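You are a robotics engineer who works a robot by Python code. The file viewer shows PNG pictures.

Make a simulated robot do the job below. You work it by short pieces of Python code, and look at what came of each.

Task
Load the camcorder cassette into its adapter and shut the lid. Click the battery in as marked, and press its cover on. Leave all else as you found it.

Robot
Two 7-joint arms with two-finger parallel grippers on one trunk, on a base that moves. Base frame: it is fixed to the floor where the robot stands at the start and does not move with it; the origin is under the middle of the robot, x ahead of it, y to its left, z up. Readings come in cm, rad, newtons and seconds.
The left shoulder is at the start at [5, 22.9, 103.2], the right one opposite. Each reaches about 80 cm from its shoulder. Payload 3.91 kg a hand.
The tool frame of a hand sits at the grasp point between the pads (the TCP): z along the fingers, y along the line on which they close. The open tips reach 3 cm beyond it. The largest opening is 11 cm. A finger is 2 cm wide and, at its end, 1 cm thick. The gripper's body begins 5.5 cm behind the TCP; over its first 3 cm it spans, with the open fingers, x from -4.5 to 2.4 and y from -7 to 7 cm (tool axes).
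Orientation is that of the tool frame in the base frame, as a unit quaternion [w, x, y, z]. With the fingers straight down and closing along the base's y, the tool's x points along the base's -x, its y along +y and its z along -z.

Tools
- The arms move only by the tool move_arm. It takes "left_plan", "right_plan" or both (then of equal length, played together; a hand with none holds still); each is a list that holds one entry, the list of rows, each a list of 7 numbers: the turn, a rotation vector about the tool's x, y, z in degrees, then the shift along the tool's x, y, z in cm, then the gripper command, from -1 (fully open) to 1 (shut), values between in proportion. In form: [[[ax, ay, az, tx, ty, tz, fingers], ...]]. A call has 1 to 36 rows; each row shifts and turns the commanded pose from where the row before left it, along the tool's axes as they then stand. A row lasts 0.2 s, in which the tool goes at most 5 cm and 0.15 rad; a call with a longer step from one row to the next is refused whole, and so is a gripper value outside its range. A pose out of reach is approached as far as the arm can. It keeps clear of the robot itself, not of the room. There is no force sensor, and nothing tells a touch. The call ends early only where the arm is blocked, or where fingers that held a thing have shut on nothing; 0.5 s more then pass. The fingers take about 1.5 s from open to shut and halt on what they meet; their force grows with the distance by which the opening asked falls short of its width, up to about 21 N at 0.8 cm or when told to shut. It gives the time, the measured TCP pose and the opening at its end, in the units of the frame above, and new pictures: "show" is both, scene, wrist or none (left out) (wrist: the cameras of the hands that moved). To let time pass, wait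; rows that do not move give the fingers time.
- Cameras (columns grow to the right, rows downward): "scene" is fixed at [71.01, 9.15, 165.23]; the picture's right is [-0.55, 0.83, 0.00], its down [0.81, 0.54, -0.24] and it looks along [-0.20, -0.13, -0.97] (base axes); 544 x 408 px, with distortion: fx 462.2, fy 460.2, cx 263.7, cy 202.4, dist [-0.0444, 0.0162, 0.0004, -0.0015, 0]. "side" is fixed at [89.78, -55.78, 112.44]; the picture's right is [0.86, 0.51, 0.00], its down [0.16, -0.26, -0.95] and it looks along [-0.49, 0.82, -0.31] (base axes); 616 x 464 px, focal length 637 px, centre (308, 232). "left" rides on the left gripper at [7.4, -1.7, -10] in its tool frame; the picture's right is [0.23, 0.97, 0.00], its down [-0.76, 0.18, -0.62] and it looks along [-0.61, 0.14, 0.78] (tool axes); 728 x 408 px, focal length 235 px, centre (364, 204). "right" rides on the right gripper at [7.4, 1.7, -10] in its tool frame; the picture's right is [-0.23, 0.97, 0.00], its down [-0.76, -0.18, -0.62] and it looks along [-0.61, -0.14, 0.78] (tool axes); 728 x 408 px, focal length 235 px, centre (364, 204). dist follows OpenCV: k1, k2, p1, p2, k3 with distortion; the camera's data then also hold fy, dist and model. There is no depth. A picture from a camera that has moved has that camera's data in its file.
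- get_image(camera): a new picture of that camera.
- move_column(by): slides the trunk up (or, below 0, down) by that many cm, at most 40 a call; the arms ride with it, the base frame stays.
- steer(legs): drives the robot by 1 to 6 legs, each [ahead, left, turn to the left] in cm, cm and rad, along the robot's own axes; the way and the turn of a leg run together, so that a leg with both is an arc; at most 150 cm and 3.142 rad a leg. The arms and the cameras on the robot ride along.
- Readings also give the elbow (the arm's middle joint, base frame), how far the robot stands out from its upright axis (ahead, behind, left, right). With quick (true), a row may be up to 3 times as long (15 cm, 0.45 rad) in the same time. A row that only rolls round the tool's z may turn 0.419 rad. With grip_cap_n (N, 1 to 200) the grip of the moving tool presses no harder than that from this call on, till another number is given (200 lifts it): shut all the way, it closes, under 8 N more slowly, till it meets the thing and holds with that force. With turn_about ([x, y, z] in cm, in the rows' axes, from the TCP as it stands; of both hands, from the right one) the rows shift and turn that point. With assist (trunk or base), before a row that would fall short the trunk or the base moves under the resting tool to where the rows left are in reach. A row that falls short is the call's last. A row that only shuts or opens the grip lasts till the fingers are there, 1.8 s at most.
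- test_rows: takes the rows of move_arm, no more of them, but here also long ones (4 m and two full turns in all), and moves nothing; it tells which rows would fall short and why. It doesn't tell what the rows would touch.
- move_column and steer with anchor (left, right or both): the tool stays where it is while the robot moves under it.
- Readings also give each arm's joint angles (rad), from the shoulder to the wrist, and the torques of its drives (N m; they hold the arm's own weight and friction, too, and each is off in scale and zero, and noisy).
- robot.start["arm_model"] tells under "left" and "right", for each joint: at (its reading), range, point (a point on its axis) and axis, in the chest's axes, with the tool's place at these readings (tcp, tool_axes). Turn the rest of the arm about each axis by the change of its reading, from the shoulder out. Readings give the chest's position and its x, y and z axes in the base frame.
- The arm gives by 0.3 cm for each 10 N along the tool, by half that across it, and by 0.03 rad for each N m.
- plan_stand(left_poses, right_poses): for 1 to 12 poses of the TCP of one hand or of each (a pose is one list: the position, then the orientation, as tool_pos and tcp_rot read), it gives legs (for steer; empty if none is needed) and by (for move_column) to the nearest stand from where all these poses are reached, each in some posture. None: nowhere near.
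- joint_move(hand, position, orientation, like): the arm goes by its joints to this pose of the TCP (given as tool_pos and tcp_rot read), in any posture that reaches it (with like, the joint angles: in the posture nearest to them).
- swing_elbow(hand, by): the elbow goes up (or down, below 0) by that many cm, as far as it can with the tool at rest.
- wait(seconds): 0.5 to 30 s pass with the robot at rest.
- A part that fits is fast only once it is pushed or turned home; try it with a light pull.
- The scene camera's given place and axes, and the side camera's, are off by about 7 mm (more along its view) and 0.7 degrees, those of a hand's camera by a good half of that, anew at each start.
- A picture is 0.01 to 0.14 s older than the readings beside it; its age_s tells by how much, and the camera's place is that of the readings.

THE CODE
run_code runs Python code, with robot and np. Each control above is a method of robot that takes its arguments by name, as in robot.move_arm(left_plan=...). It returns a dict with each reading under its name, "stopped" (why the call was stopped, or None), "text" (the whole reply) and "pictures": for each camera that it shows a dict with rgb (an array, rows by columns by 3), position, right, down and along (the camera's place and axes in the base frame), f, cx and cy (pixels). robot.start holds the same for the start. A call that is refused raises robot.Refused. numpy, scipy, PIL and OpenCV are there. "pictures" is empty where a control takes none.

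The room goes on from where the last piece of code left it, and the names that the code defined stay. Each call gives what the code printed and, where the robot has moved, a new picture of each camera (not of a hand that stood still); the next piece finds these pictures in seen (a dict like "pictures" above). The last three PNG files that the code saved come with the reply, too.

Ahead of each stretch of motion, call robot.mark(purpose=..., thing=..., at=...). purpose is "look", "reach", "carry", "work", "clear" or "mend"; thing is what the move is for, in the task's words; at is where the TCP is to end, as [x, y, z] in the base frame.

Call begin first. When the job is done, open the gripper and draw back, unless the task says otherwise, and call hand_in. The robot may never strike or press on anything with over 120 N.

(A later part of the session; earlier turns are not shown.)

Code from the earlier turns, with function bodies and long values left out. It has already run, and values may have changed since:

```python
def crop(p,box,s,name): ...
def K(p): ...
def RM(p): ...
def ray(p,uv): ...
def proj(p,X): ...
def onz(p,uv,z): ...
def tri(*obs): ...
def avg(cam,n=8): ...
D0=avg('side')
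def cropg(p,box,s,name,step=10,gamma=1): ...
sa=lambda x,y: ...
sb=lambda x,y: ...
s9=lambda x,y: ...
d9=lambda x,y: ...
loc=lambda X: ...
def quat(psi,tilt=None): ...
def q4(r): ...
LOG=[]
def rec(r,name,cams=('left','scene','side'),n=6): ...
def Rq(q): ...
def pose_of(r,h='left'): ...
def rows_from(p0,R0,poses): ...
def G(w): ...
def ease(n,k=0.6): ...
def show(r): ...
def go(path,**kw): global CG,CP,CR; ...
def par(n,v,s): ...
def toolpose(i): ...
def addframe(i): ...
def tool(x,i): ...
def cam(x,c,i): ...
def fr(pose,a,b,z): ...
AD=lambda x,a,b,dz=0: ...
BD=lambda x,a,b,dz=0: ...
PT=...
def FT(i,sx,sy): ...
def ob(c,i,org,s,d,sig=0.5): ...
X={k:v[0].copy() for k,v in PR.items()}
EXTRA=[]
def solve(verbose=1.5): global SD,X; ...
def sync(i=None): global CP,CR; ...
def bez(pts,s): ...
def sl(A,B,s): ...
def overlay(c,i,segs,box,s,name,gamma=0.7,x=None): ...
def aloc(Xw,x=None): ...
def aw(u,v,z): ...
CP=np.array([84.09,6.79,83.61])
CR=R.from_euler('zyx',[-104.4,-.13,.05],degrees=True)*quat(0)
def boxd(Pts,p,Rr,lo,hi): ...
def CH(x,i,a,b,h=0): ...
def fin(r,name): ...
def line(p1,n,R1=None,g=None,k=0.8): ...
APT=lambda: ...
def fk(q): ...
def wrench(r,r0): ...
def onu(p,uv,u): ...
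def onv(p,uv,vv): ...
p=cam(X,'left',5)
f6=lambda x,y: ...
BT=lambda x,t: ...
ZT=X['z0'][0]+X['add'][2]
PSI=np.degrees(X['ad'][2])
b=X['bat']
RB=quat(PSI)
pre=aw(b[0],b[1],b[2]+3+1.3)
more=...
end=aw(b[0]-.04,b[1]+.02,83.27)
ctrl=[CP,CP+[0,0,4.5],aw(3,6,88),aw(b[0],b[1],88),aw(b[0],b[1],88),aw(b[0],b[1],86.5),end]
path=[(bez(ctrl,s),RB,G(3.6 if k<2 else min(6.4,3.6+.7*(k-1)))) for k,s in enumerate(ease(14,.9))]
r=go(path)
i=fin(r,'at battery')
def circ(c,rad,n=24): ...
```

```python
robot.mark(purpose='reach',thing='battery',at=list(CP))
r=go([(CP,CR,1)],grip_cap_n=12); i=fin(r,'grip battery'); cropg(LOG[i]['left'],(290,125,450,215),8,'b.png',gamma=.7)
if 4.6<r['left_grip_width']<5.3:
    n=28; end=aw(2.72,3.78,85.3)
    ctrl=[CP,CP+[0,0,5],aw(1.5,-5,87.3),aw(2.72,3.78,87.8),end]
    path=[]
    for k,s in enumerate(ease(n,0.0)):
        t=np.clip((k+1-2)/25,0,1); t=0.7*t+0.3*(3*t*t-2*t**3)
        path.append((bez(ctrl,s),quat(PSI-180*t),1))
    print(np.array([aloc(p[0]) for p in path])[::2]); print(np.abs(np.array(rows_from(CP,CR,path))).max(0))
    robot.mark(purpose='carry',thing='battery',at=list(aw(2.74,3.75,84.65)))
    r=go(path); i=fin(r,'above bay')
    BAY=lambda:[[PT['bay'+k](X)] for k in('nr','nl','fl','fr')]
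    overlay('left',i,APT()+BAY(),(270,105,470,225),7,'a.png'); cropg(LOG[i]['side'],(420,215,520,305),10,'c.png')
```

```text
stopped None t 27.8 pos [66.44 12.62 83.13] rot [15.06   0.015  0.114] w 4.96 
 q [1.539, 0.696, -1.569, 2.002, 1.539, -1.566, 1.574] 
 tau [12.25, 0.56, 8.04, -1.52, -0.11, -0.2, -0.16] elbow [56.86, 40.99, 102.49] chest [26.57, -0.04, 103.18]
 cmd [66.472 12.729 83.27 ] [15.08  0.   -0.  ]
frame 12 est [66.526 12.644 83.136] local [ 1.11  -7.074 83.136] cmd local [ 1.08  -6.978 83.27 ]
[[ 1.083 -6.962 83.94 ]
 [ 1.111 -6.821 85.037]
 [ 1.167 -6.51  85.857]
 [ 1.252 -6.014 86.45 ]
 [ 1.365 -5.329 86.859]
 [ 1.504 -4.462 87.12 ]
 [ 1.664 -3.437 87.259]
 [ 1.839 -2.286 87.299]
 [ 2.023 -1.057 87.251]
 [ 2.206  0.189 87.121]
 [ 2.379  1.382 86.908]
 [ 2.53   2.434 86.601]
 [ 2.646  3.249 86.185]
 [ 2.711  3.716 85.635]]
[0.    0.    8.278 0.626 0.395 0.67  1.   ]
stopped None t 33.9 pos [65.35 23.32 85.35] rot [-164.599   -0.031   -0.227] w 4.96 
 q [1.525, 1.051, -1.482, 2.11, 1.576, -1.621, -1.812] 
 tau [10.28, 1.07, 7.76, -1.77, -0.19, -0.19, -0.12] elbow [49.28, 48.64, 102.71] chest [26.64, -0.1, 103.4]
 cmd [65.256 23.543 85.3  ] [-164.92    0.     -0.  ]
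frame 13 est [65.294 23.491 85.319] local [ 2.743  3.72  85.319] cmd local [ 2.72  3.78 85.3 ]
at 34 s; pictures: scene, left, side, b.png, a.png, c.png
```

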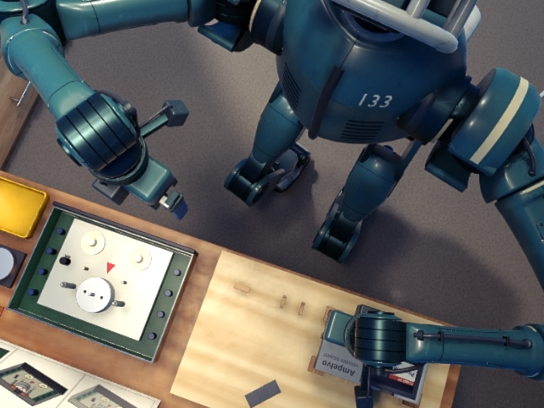

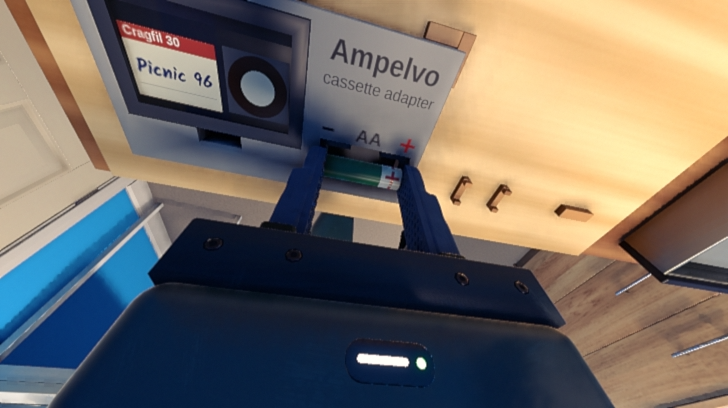

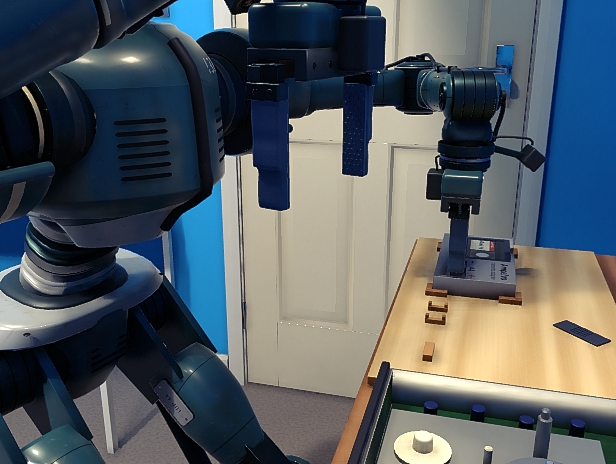

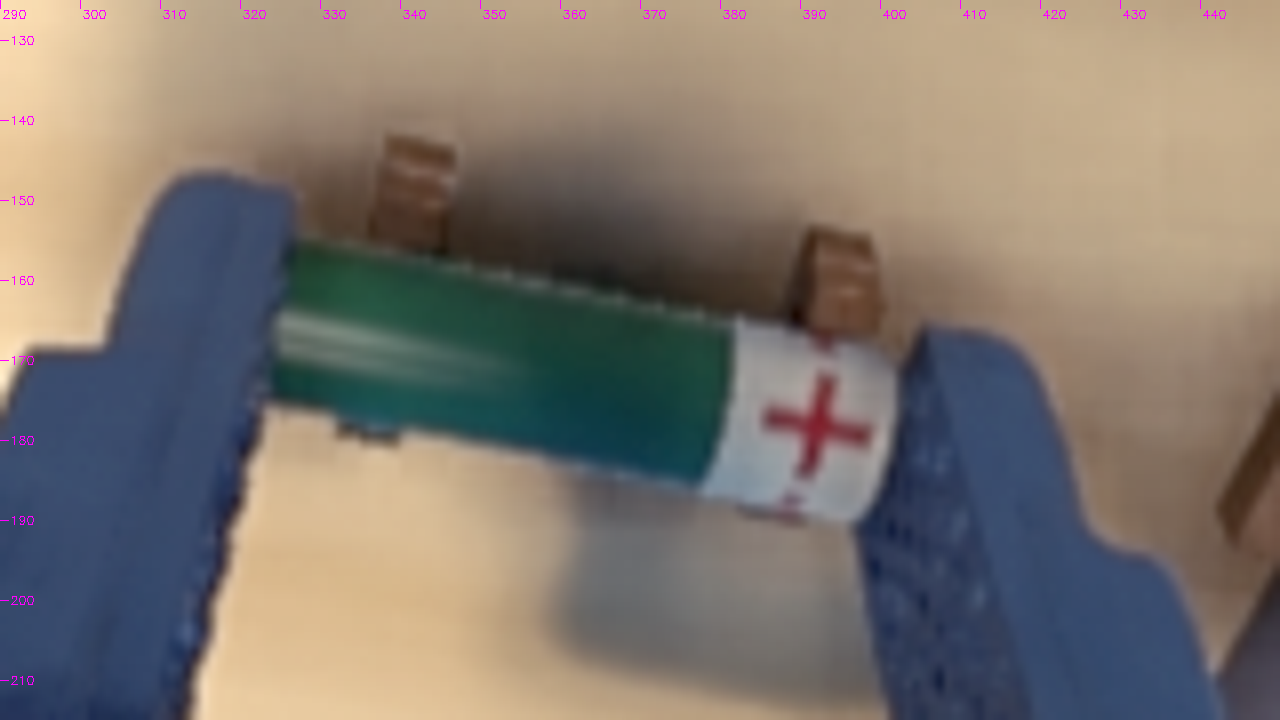

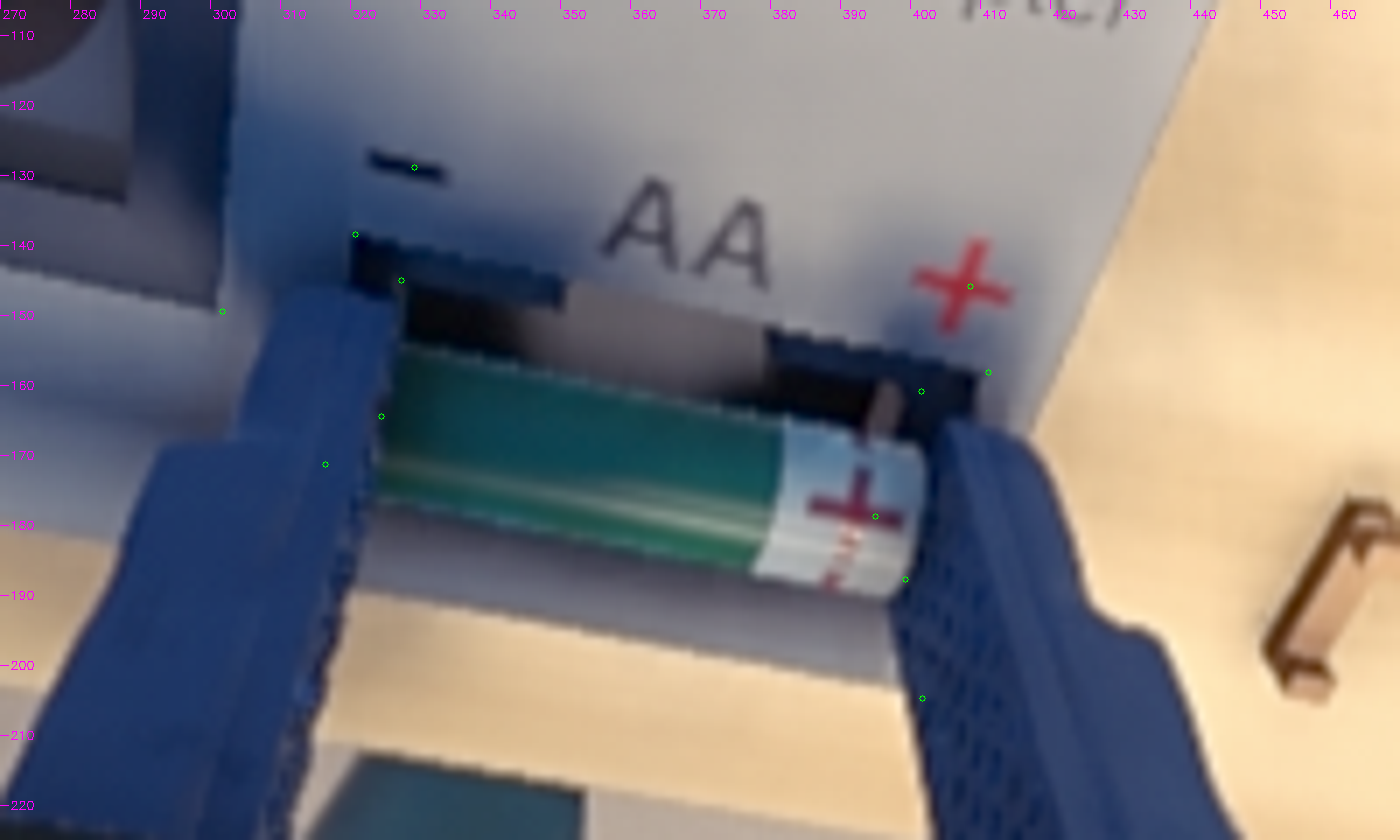

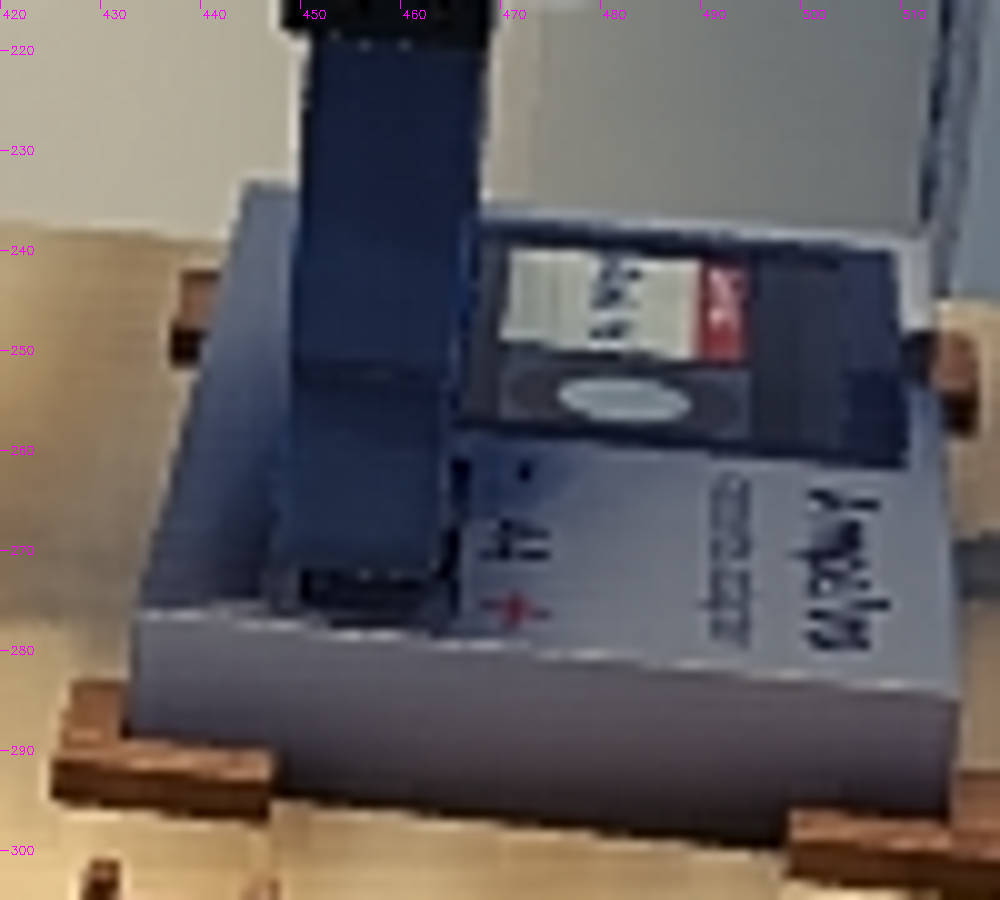

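```python
ob('left',11,(440,120),5,{'nr':(184,347),'wnr':(559,598),'wnl':(1086,692),'n1':(821,595),'n2':(956,619),'minus':(398,659),'recnl':(562,519),'recfl':(451,630)},0.7)
ob('left',11,(290,125),8,{(1,-1):(199,172),(1,1):(1009,344),(-1,1):(930,527)})
ob('left',13,(270,105),7,{'minus':(406,167),'plus':(963,286),'wnr':(220,310),'recfl':(353,234),'recfr':(982,372)})
solve(1.1); print(aloc(tool(X,13)[0]),X['bay'],X['rec'],X['fing'],X['left'])
overlay('left',13,APT(),(70,0,500,200),3.3,'a.png')
```

```text
rms 0.5039704102648306
('left', 2, 'bneg') [0.785 0.873]
[ 2.751  3.675 85.342] [2.746 3.754 1.49  5.164 0.279] [2.73  3.743 2.473 6.086] [0.958 3.006 0.097] [-0.036 -0.065 -0.59  -0.001  0.001  0.002]
at 34 s; pictures: a.png
```

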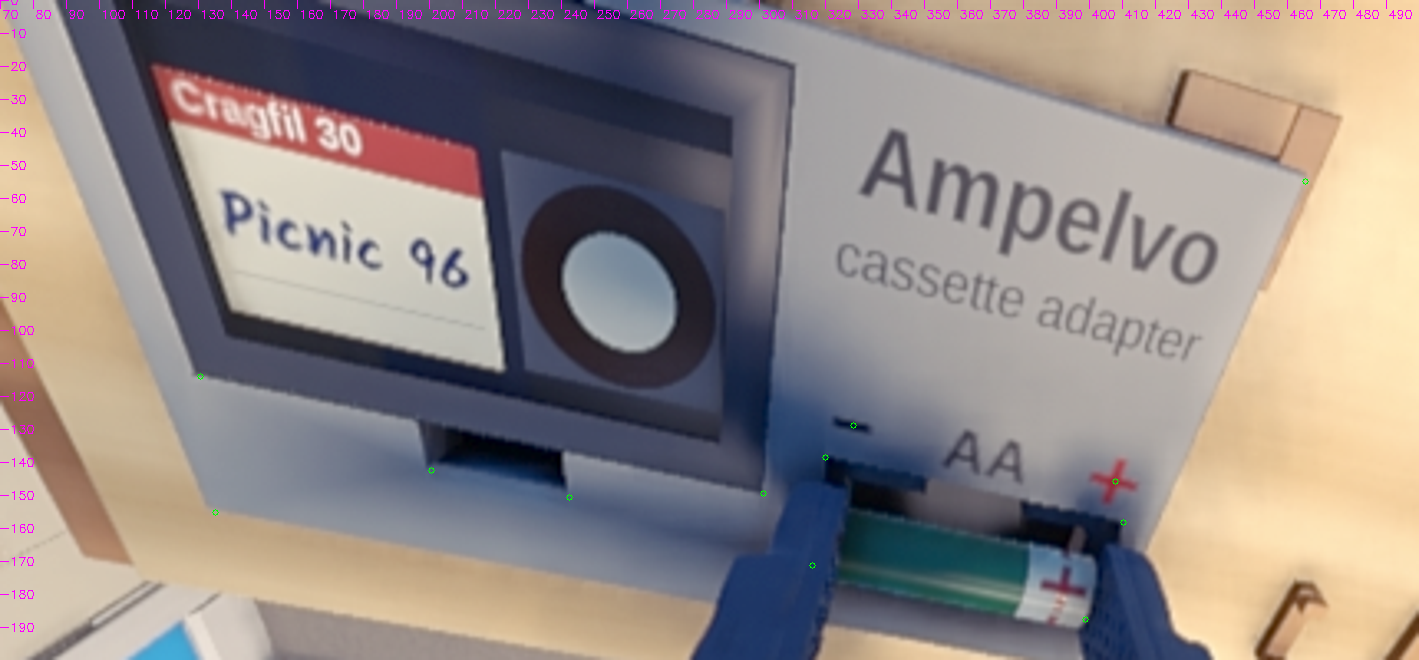

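```python
ob('left',13,(70,0),3.3,{'wnl':(195,374),'nl':(209,510),'n2':(426,466),'n1':(567,493),'fr':(1306,175)},0.6)
solve(1.1); a=aloc(tool(X,13)[0]); print(a,X['bay'],X['rec'],X['fing'],X['left'],X['ad'])
ZT=X['z0'][0]+X['add'][2]; print(ZT,(tool(X,13)[1]*quat(0).inv()).as_euler('zyx',degrees=True),np.degrees(X['ad'][2])-180)
c=aloc(CP); d=np.array([X['bay'][0],X['bay'][1],ZT+3.04])-a; print(d)
end=aw(*(c+d))
robot.mark(purpose='carry',thing='battery',at=list(end))
r=go([(aw(*(c+d*[1.2,1.2,.25])),CR,1),(aw(*(c+d*[1.1,1.1,.7])),CR,1),(end,CR,1)]); i=fin(r,'in bay'); wrench(r,LOG[13]['r'])
overlay('left',i,APT()+BAY(),(270,105,470,225),7,'a.png'); cropg(LOG[i]['side'],(420,215,520,305),10,'c.png')
```

```text
rms 0.5219431356556661
('left', 2, 'bneg') [0.755 0.819]
[ 2.715  3.654 85.295] [2.745 3.75  1.49  5.162 0.279] [2.728 3.738 2.47  6.083] [0.957 3.006 0.095] [-0.045 -0.059 -0.575 -0.     0.001  0.003] [63.618 19.2    0.263]
81.61092937432305 [-164.591   -0.079   -0.218] -164.9138772866946
[ 0.03   0.095 -0.645]
stopped None t 34.9 pos [65.23 23.58 84.67] rot [-164.599   -0.015   -0.114] w 4.96 
 q [1.511, 1.056, -1.489, 2.108, 1.562, -1.609, -1.817] 
 tau [10.08, 0.71, 7.34, -1.38, -0.17, -0.21, -0.1] elbow [48.94, 48.8, 102.45] chest [26.64, -0.1, 103.4]
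 cmd [65.261 23.643 84.655] [-164.92    0.     -0.  ]
frame 14 est [65.229 23.693 84.646] local [ 2.725  3.919 84.646] cmd local [ 2.742  3.862 84.655]
F(u,v,z) [1.15 0.91 1.02] M [-0.189  0.194 -0.02 ]
at 35 s; pictures: scene, left, side, a.png, c.png
```

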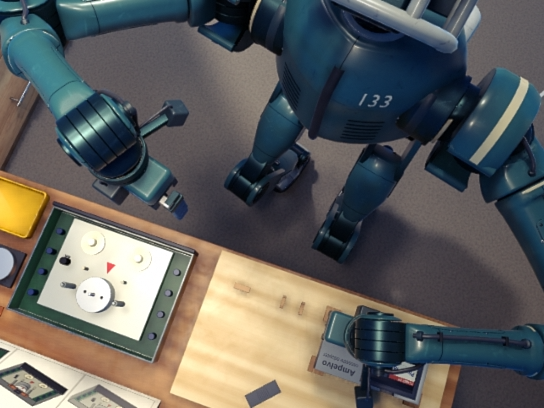

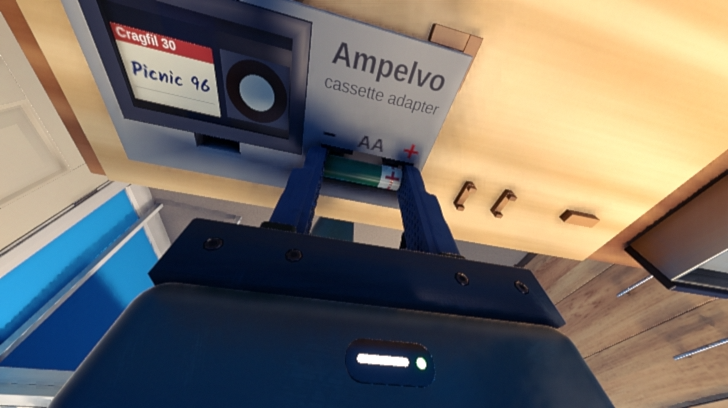

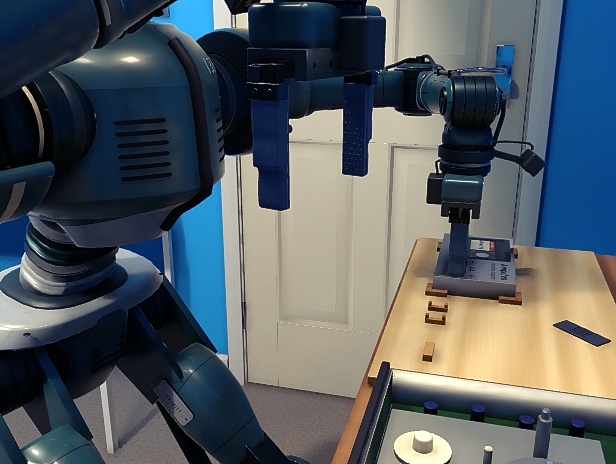

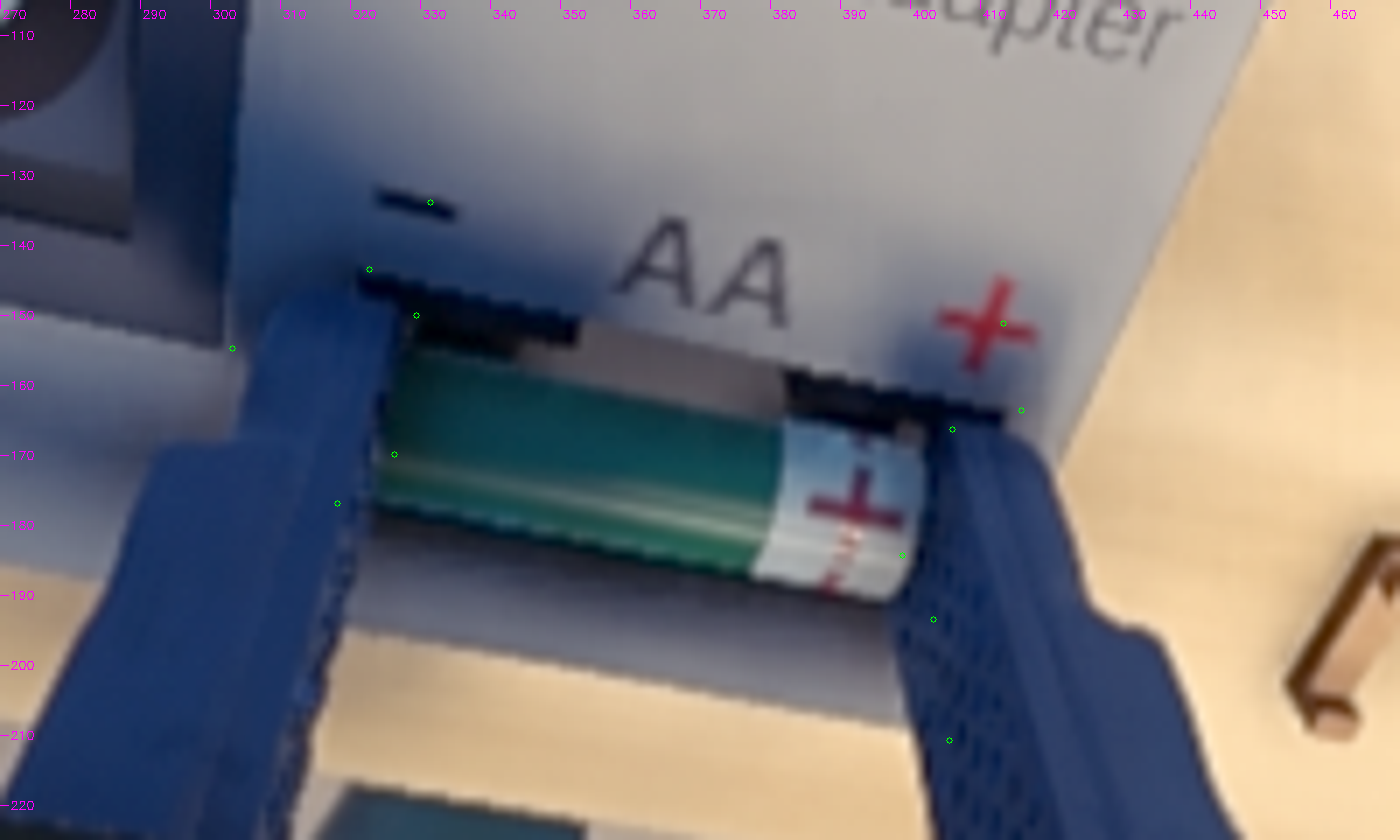

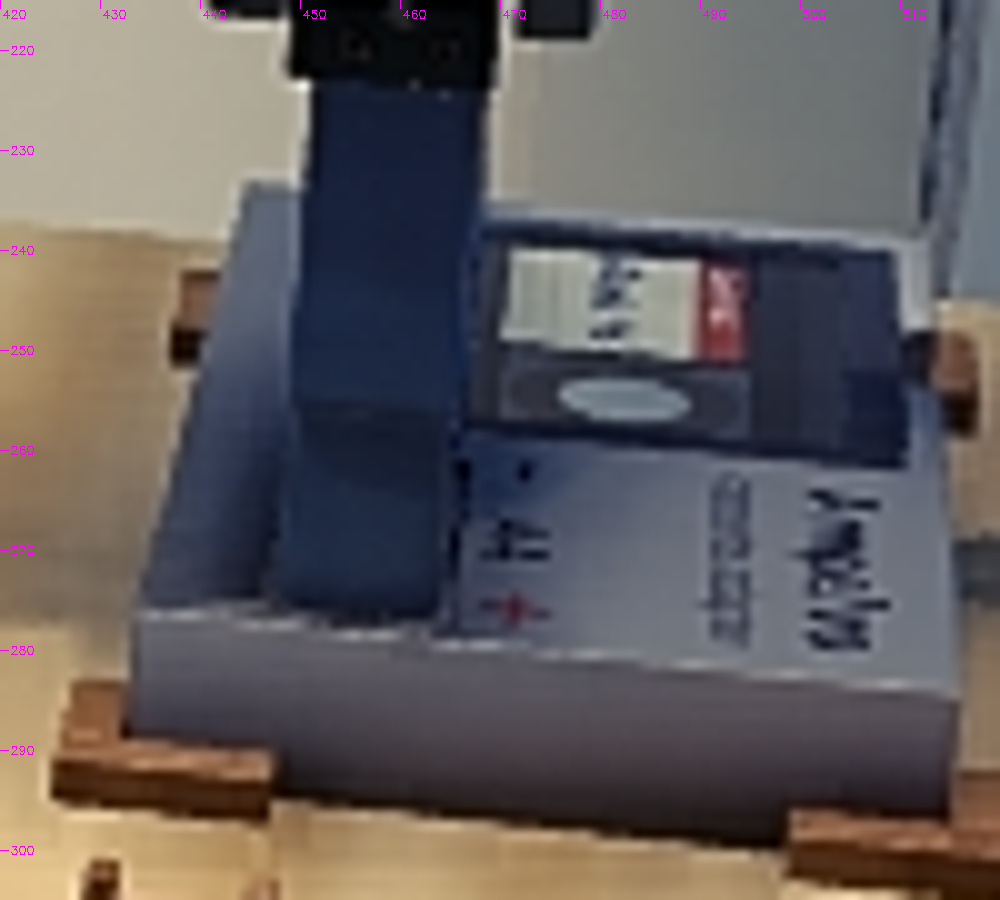

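```python
ob('left',14,(270,105),7,{'minus':(416,204),'plus':(989,325),'wnr':(223,349),'recfl':(358,272),'recfr':(1006,413)})
solve(1.2); a=aloc(tool(X,14)[0]); print(a,X['bay'])
if abs(a[1]-X['bay'][1])<0.09:
    robot.mark(purpose='clear',thing='battery',at=list(CP))
    r=go([(CP,CR,G(5.7))]); i=fin(r,'battery released')
    overlay('left',i,APT()+BAY(),(290,125,450,215),8,'a.png',gamma=.6); cropg(LOG[i]['side'],(420,215,520,305),10,'c.png')
```

```text
rms 0.5194979322653525
[ 2.776  3.822 84.667] [2.744 3.75  1.49  5.161 0.278]
stopped None t 35.4 pos [65.23 23.58 84.67] rot [-165.182    0.114   -0.015] w 5.66 
 q [1.511, 1.056, -1.489, 2.108, 1.562, -1.611, -1.826] 
 tau [10.1, 1.08, 7.74, -1.91, -0.15, -0.18, -0.13] elbow [48.94, 48.8, 102.45] chest [26.64, -0.1, 103.4]
 cmd [65.261 23.643 84.655] [-164.92    0.     -0.  ]
frame 15 est [65.219 23.653 84.642] local [ 2.711  3.87  84.642] cmd local [ 2.749  3.849 84.655]
at 35 s; pictures: scene, left, side, a.png, c.png
```

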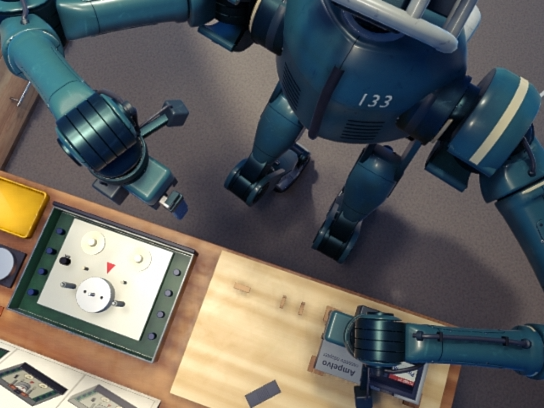

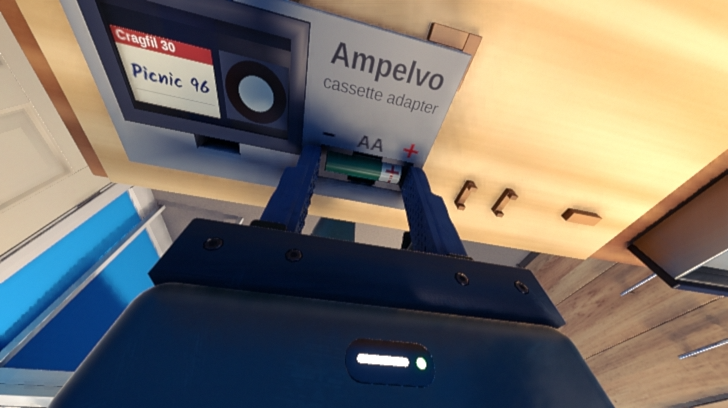

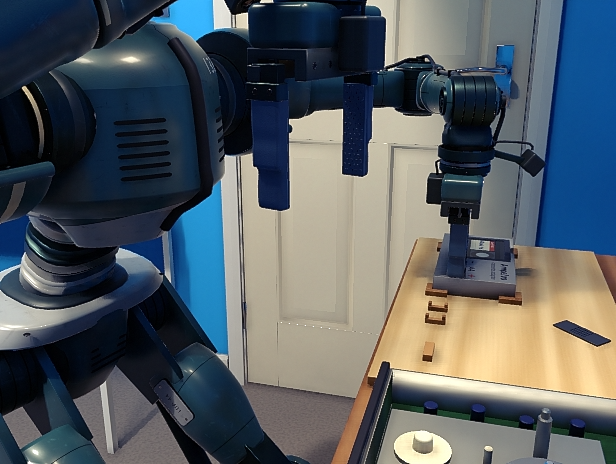

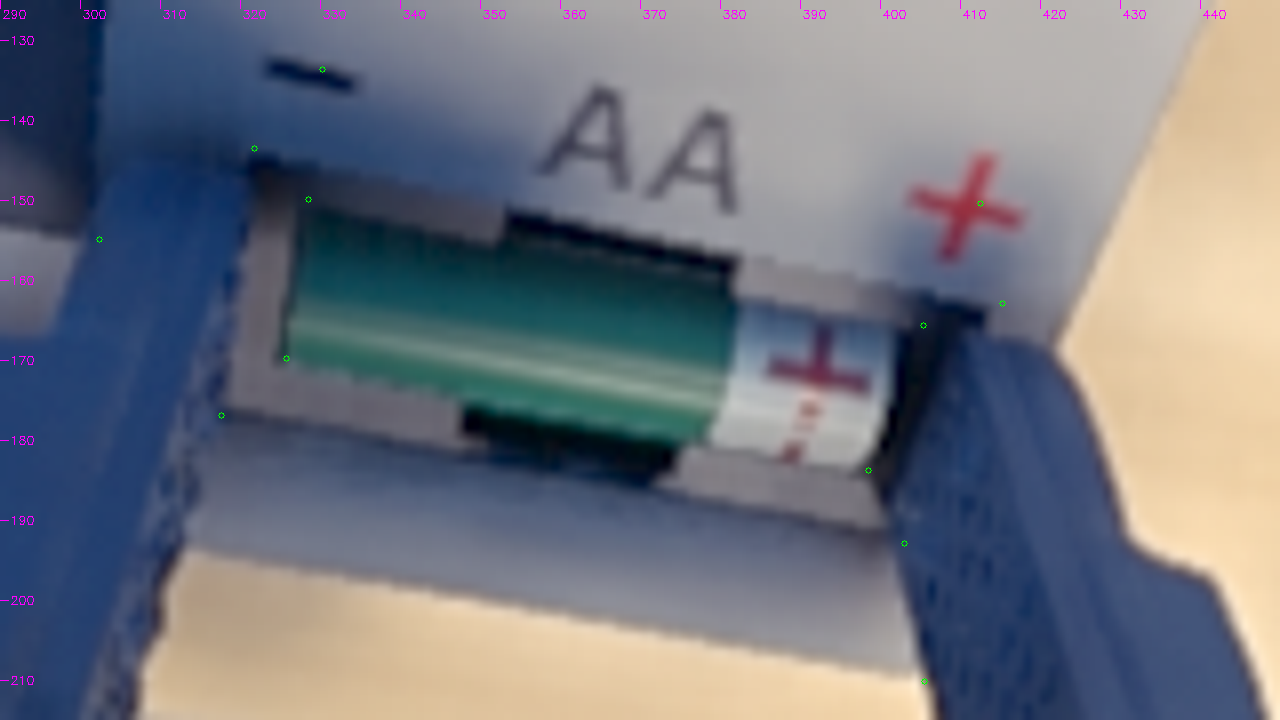

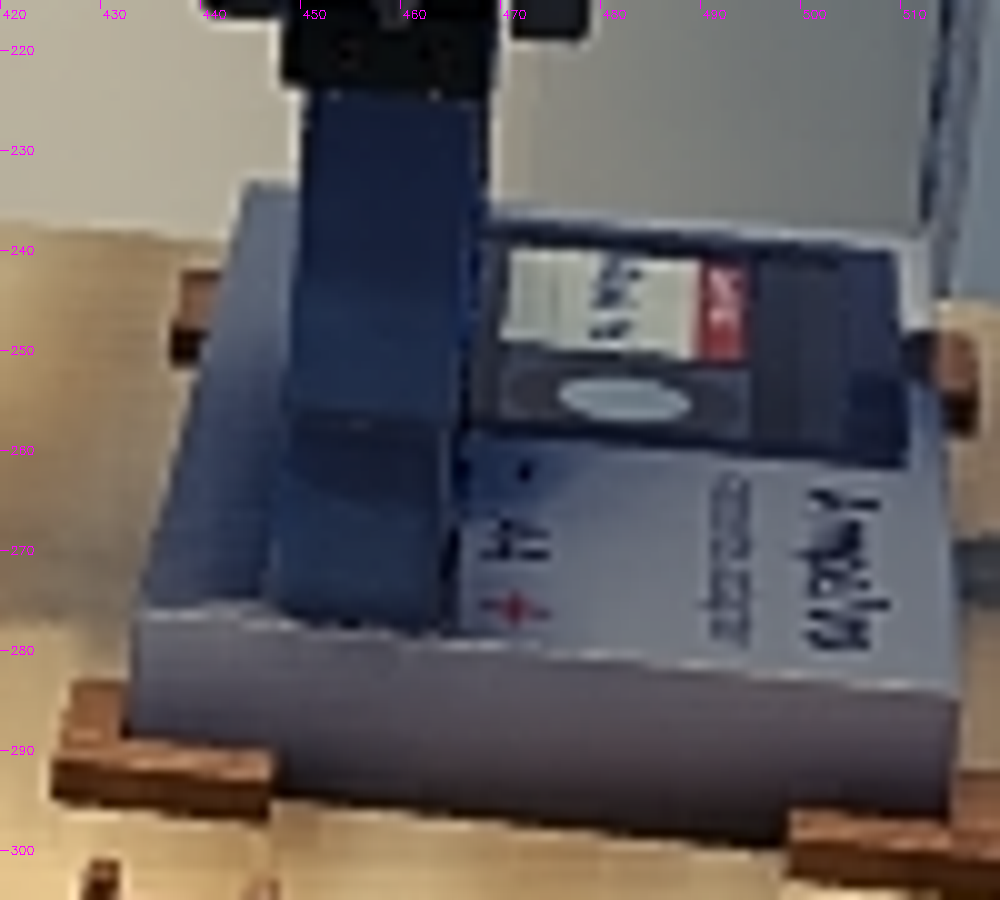

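```python
u0,v0=2.72,3.76
robot.mark(purpose='reach',thing='battery',at=list(aw(u0,v0,85.0)))
path=[(aw(u0,3.82,z),CR,G(w)) for z,w in [(85.1,5.7),(85.45,5.2),(85.55,3.8),(85.5,2.4),(85.4,1.0),(85.25,0)]]+[(aw(u0,v0,85.05),CR,1)]
r=go(path,grip_cap_n=200); r0=r
robot.mark(purpose='work',thing='battery',at=list(aw(u0,v0,84.33)))
r=go([(aw(u0,v0,z),CR,1) for z in (84.85,84.6,84.35,84.1,83.9,83.85)]); i=fin(r,'battery pressed'); wrench(r,r0)
overlay('left',i,APT()+BAY(),(290,125,450,215),8,'a.png',gamma=.6); cropg(LOG[i]['side'],(420,215,520,305),10,'c.png')
```

```text
stopped None t 38.3 pos [65.42 23.53 85.  ] rot [-165.182    0.114   -0.015] w 0.0 
 q [1.515, 1.051, -1.48, 2.108, 1.569, -1.62, -1.822] 
 tau [9.91, 1.15, 7.46, -2.03, -0.27, -0.11, -0.21] elbow [48.86, 48.8, 102.71] chest [26.64, -0.1, 103.4]
 cmd [65.256 23.549 85.05 ] [-164.92    0.     -0.  ]
stopped None t 39.6 pos [65.36 23.51 84.47] rot [-165.182   -0.227    0.03 ] w 0.0 
 q [1.499, 1.052, -1.485, 2.108, 1.55, -1.606, -1.824] 
 tau [5.66, 1.05, 4.27, -1.57, -0.32, 0.24, -0.02] elbow [48.95, 48.46, 102.2] chest [26.51, -0.12, 103.27]
 cmd [65.256 23.549 83.85 ] [-164.92    0.     -0.  ]
frame 16 est [65.306 23.552 84.441] local [ 2.77   3.75  84.441] cmd local [ 2.72  3.76 83.85]
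F(u,v,z) [ 2.47   0.172 12.612] M [ 0.305  0.605 -0.191]
at 40 s; pictures: scene, left, side, a.png, c.png
```

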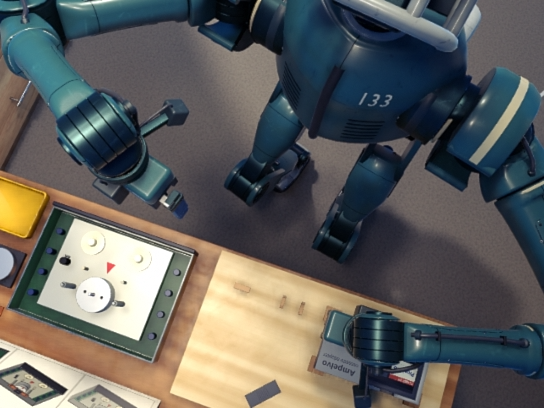

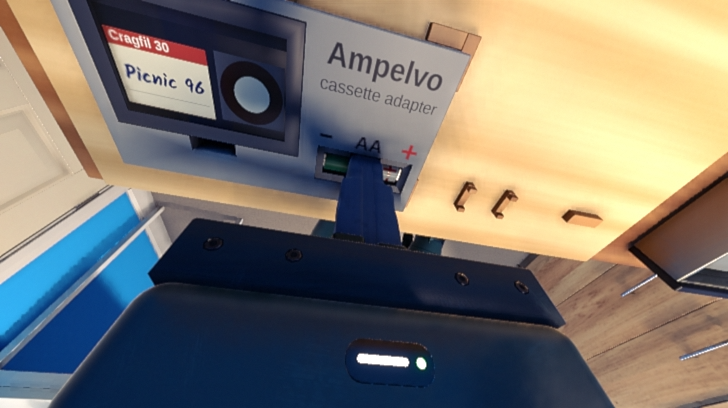

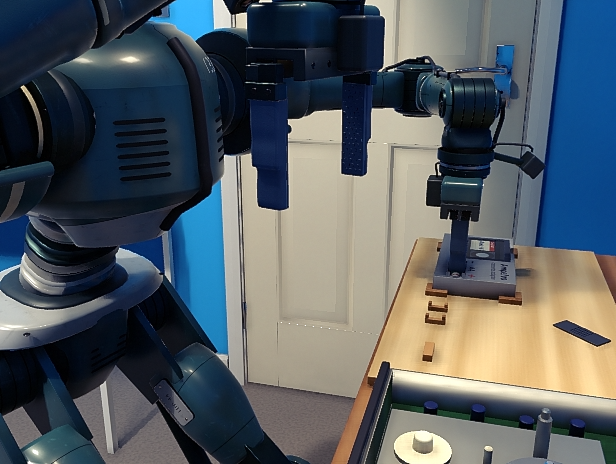

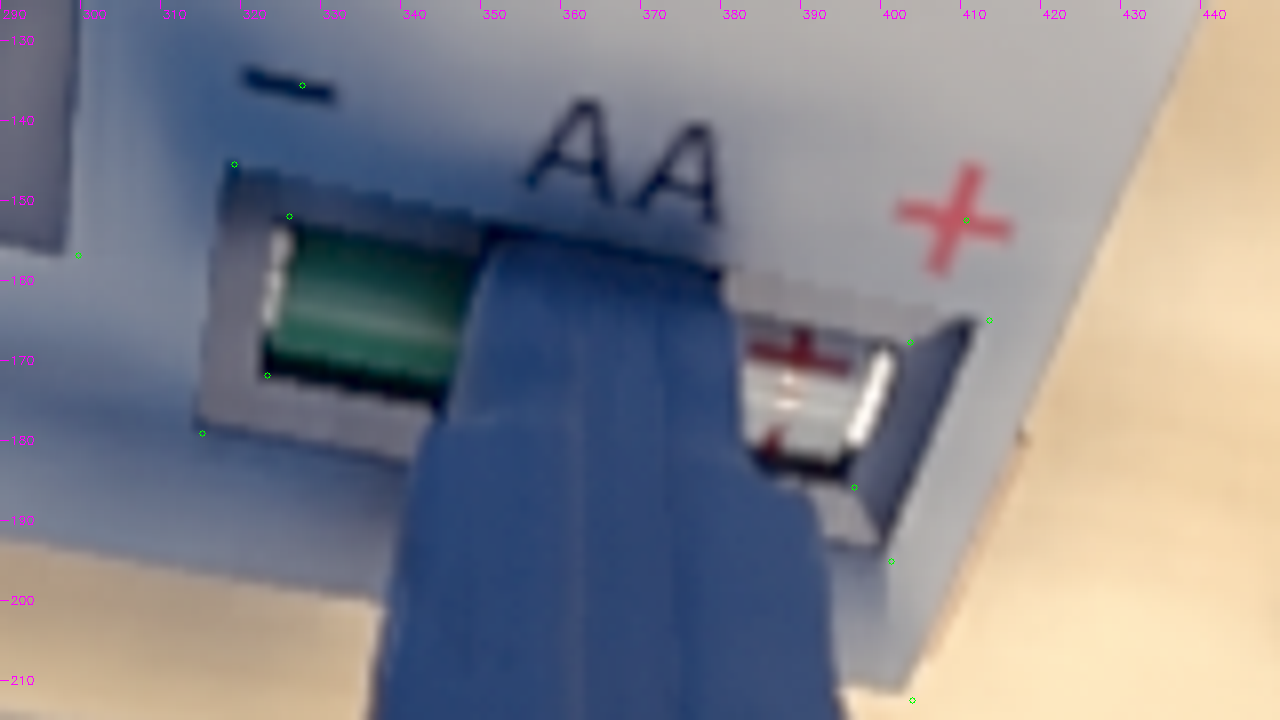

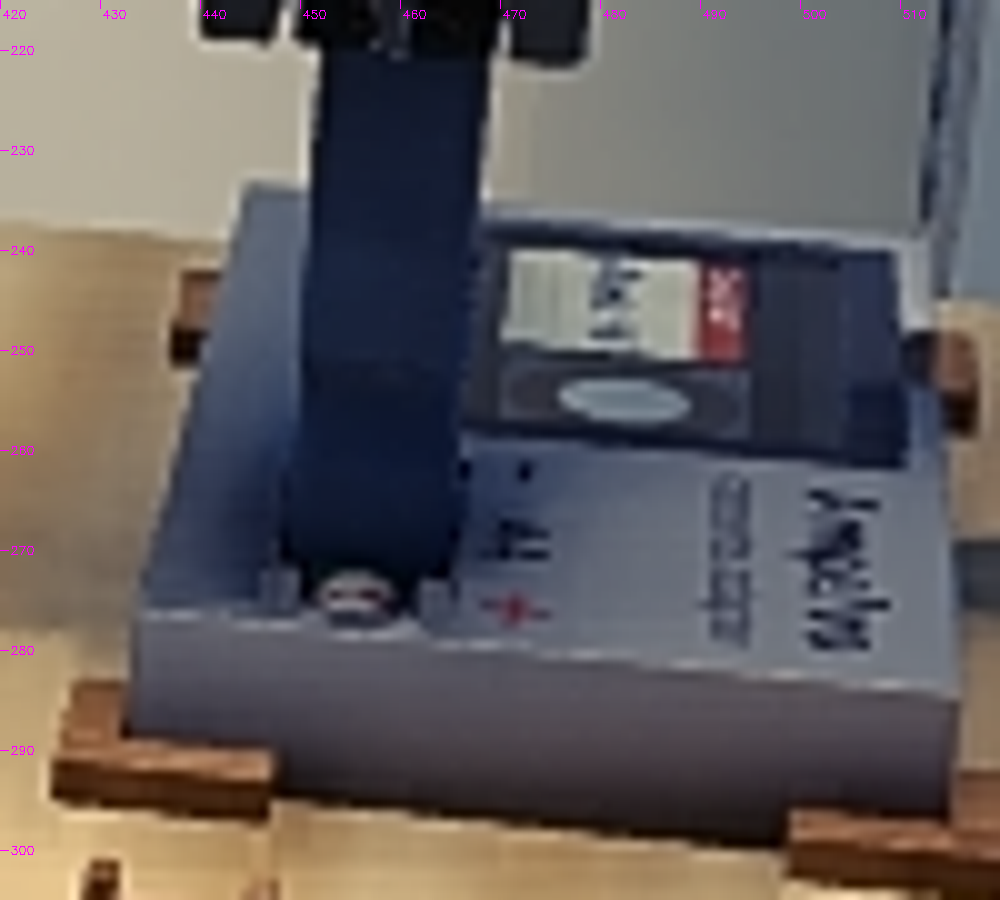

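```python
ob('left',15,(290,125),8,{'minus':(311,75),'plus':(966,208),'wnr':(85,238),'recfl':(244,152),'recfr':(987,309)})
ob('left',16,(290,125),8,{'minus':(289,86),'plus':(955,220),'wnr':(68,255),'recfl':(225,164),'recfr':(978,320),'recnl':(196,425),'recnr':(881,554),'baynl':(259,373),'baynr':(846,481),'nr':(903,693)})
solve(1.2); ZT=X['z0'][0]+X['add'][2]; print(ZT,X['z0'],X['bay'],X['rec'],[aloc(tool(X,j)[0]) for j in (11,12,13,14,15,16)],X['bat'])
p=cam(X,'left',11); o,v=ray(p,(290+833/8,125+429/8)); a=aloc(o); d=aloc(o+v)-a; b=X['bat']
ts=np.linspace(10,20,5001); Q=a+ts[:,None]*d; k=np.argmax(np.hypot(Q[:,0]-b[0],Q[:,2]-b[2])<0.71); off=Q[k]-b[:3]; print('mark offset',off)
for j,uv in [(14,(270+856/7,105+513/7)),(15,(290+819/8,125+376/8)),(16,(290+799/8,125+357/8))]:
    q=onu(cam(X,'left',j),uv,X['bay'][0]+off[0]); print(j,q,'top',q[2]-off[2]+.71)
```

```text
rms 0.5230775420147553
81.61006593605183 [79.143] [2.744 3.747 1.49  5.162 0.287] [2.724 3.74  2.461 6.076] [array([ 1.082, -7.097, 83.141]), array([ 1.114, -7.116, 83.136]), array([ 2.702,  3.66 , 85.288]), array([ 2.768,  3.826, 84.665]), array([ 2.759,  3.788, 84.646]), array([ 2.785,  3.681, 84.487])] [ 1.12  -7.005 80.388  5.004  0.   ]
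mark offset [-0.362  1.844  0.61 ]
14 [ 2.383  1.656 81.289] top 81.38973838985525
15 [ 2.383  1.547 80.454] top 80.5544717013498
16 [ 2.383  1.575 79.924] top 80.0238369293995
at 40 s; pictures: none, as the robot has not moved
```

```python
for j,uv in [(14,(270+856/7,105+513/7)),(15,(290+819/8,125+376/8)),(16,(290+799/8,125+357/8))]:
    q=onu(cam(X,'left',j),uv,X['bay'][0]-off[0]); print(j,q,'top',q[2]-off[2]+.71)
u0=X['bay'][0]
overlay('side',16,[circ([u0,1.3,80.63],.71),circ([u0,2.4,80.63],.71),[PT['bay'+k](X) for k in('nr','nl','fl','fr')]],(440,255,480,285),25,'a.png',gamma=.6)
cropg(LOG[16]['side'],(440,255,480,285),25,'b.png',gamma=.6)
p=cam(X,'left',10)
for uv in [(550,583),(1058,693)]: print('floor',onu(p,(110+uv[0]/7,25+uv[1]/7),X['bay'][0]+X['bay'][2]/2))
```

```text
14 [ 3.106  2.014 82.529] top 82.62957266256801
15 [ 3.106  1.903 81.76 ] top 81.85977522765064
16 [ 3.106  1.921 81.271] top 81.37103746893557
floor [ 3.489  1.43  80.003]
floor [ 3.489  5.814 80.02 ]
at 40 s; pictures: a.png, b.png
```

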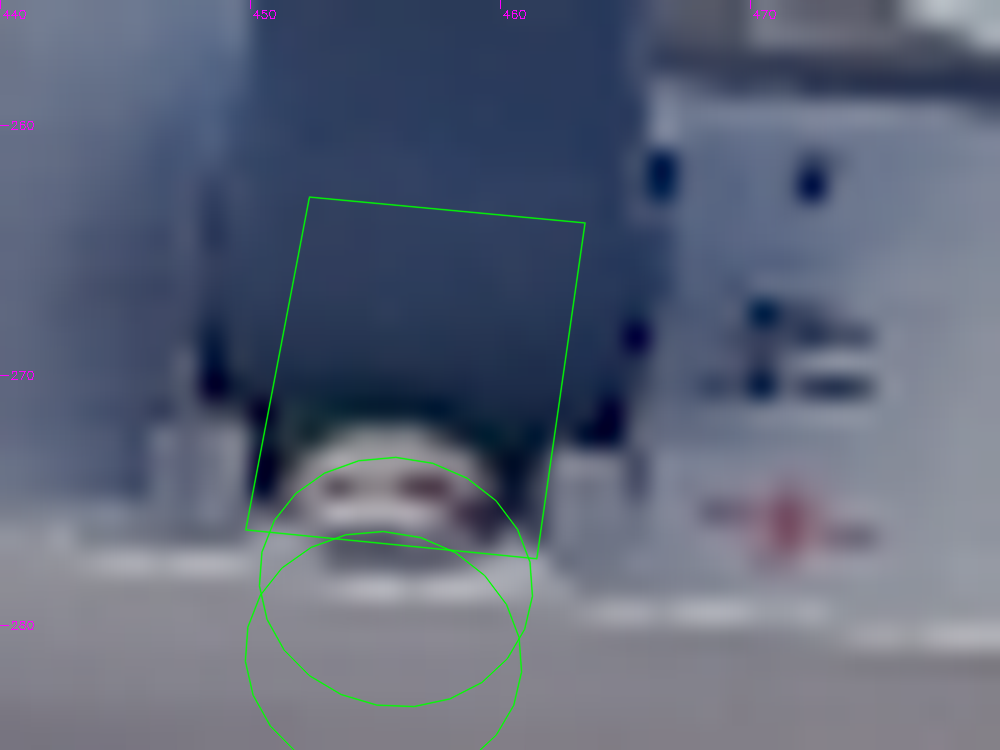

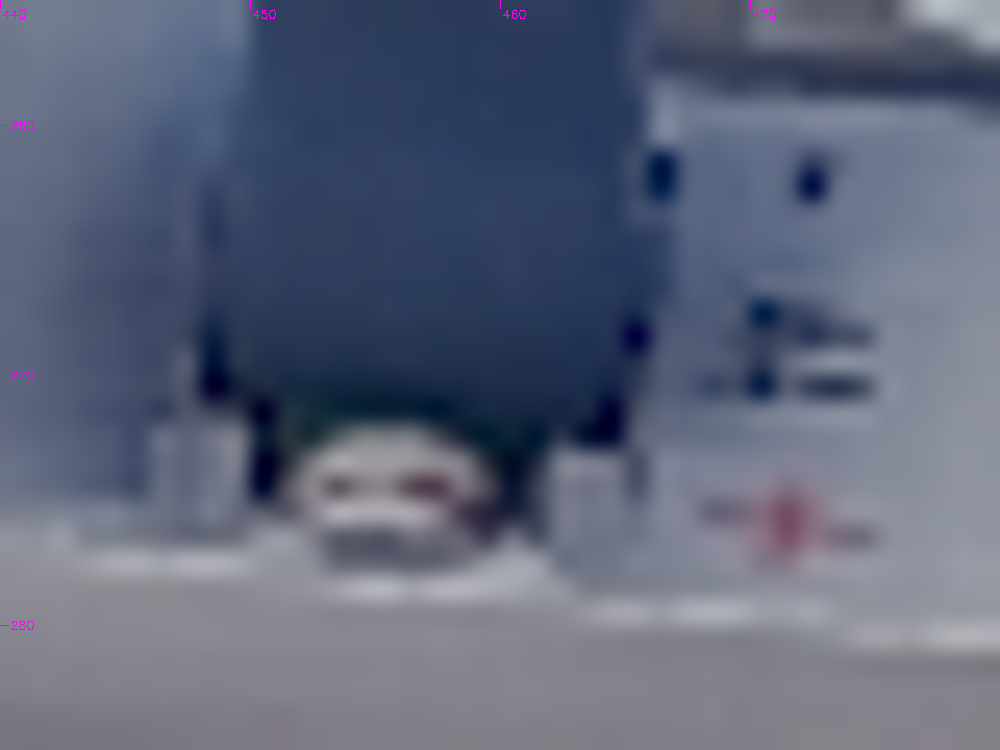

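```python
robot.mark(purpose='work',thing='battery',at=list(aw(u0,v0,84.4)))
r=go([(CP-[0,0,.15],CR,1),(CP-[0,0,.3],CR,1)]); i=fin(r,'battery pressed 2'); wrench(r,r0)
overlay('left',i,APT()+BAY(),(290,125,450,215),8,'a.png',gamma=.6); cropg(LOG[i]['side'],(440,255,480,285),25,'b.png',gamma=.6)
cropg(avg('side',12),(545,310,616,355),18,'c.png',step=5)
```

```text
stopped None t 40.1 pos [65.35 23.51 84.47] rot [-165.182   -0.356   -0.069] w 0.0 
 q [1.497, 1.052, -1.485, 2.108, 1.548, -1.604, -1.824] 
 tau [4.61, 1.0, 3.2, -1.94, -0.46, 0.36, -0.16] elbow [48.95, 48.46, 102.2] chest [26.49, -0.13, 103.26]
 cmd [65.256 23.549 83.55 ] [-164.92    0.     -0.  ]
frame 17 est [65.328 23.619 84.374] local [ 2.813  3.793 84.374] cmd local [ 2.725  3.744 83.55 ]
F(u,v,z) [ 0.725  0.321 16.688] M [ 0.359  0.449 -0.05 ]
at 40 s; pictures: scene, side, a.png, b.png, c.png
```

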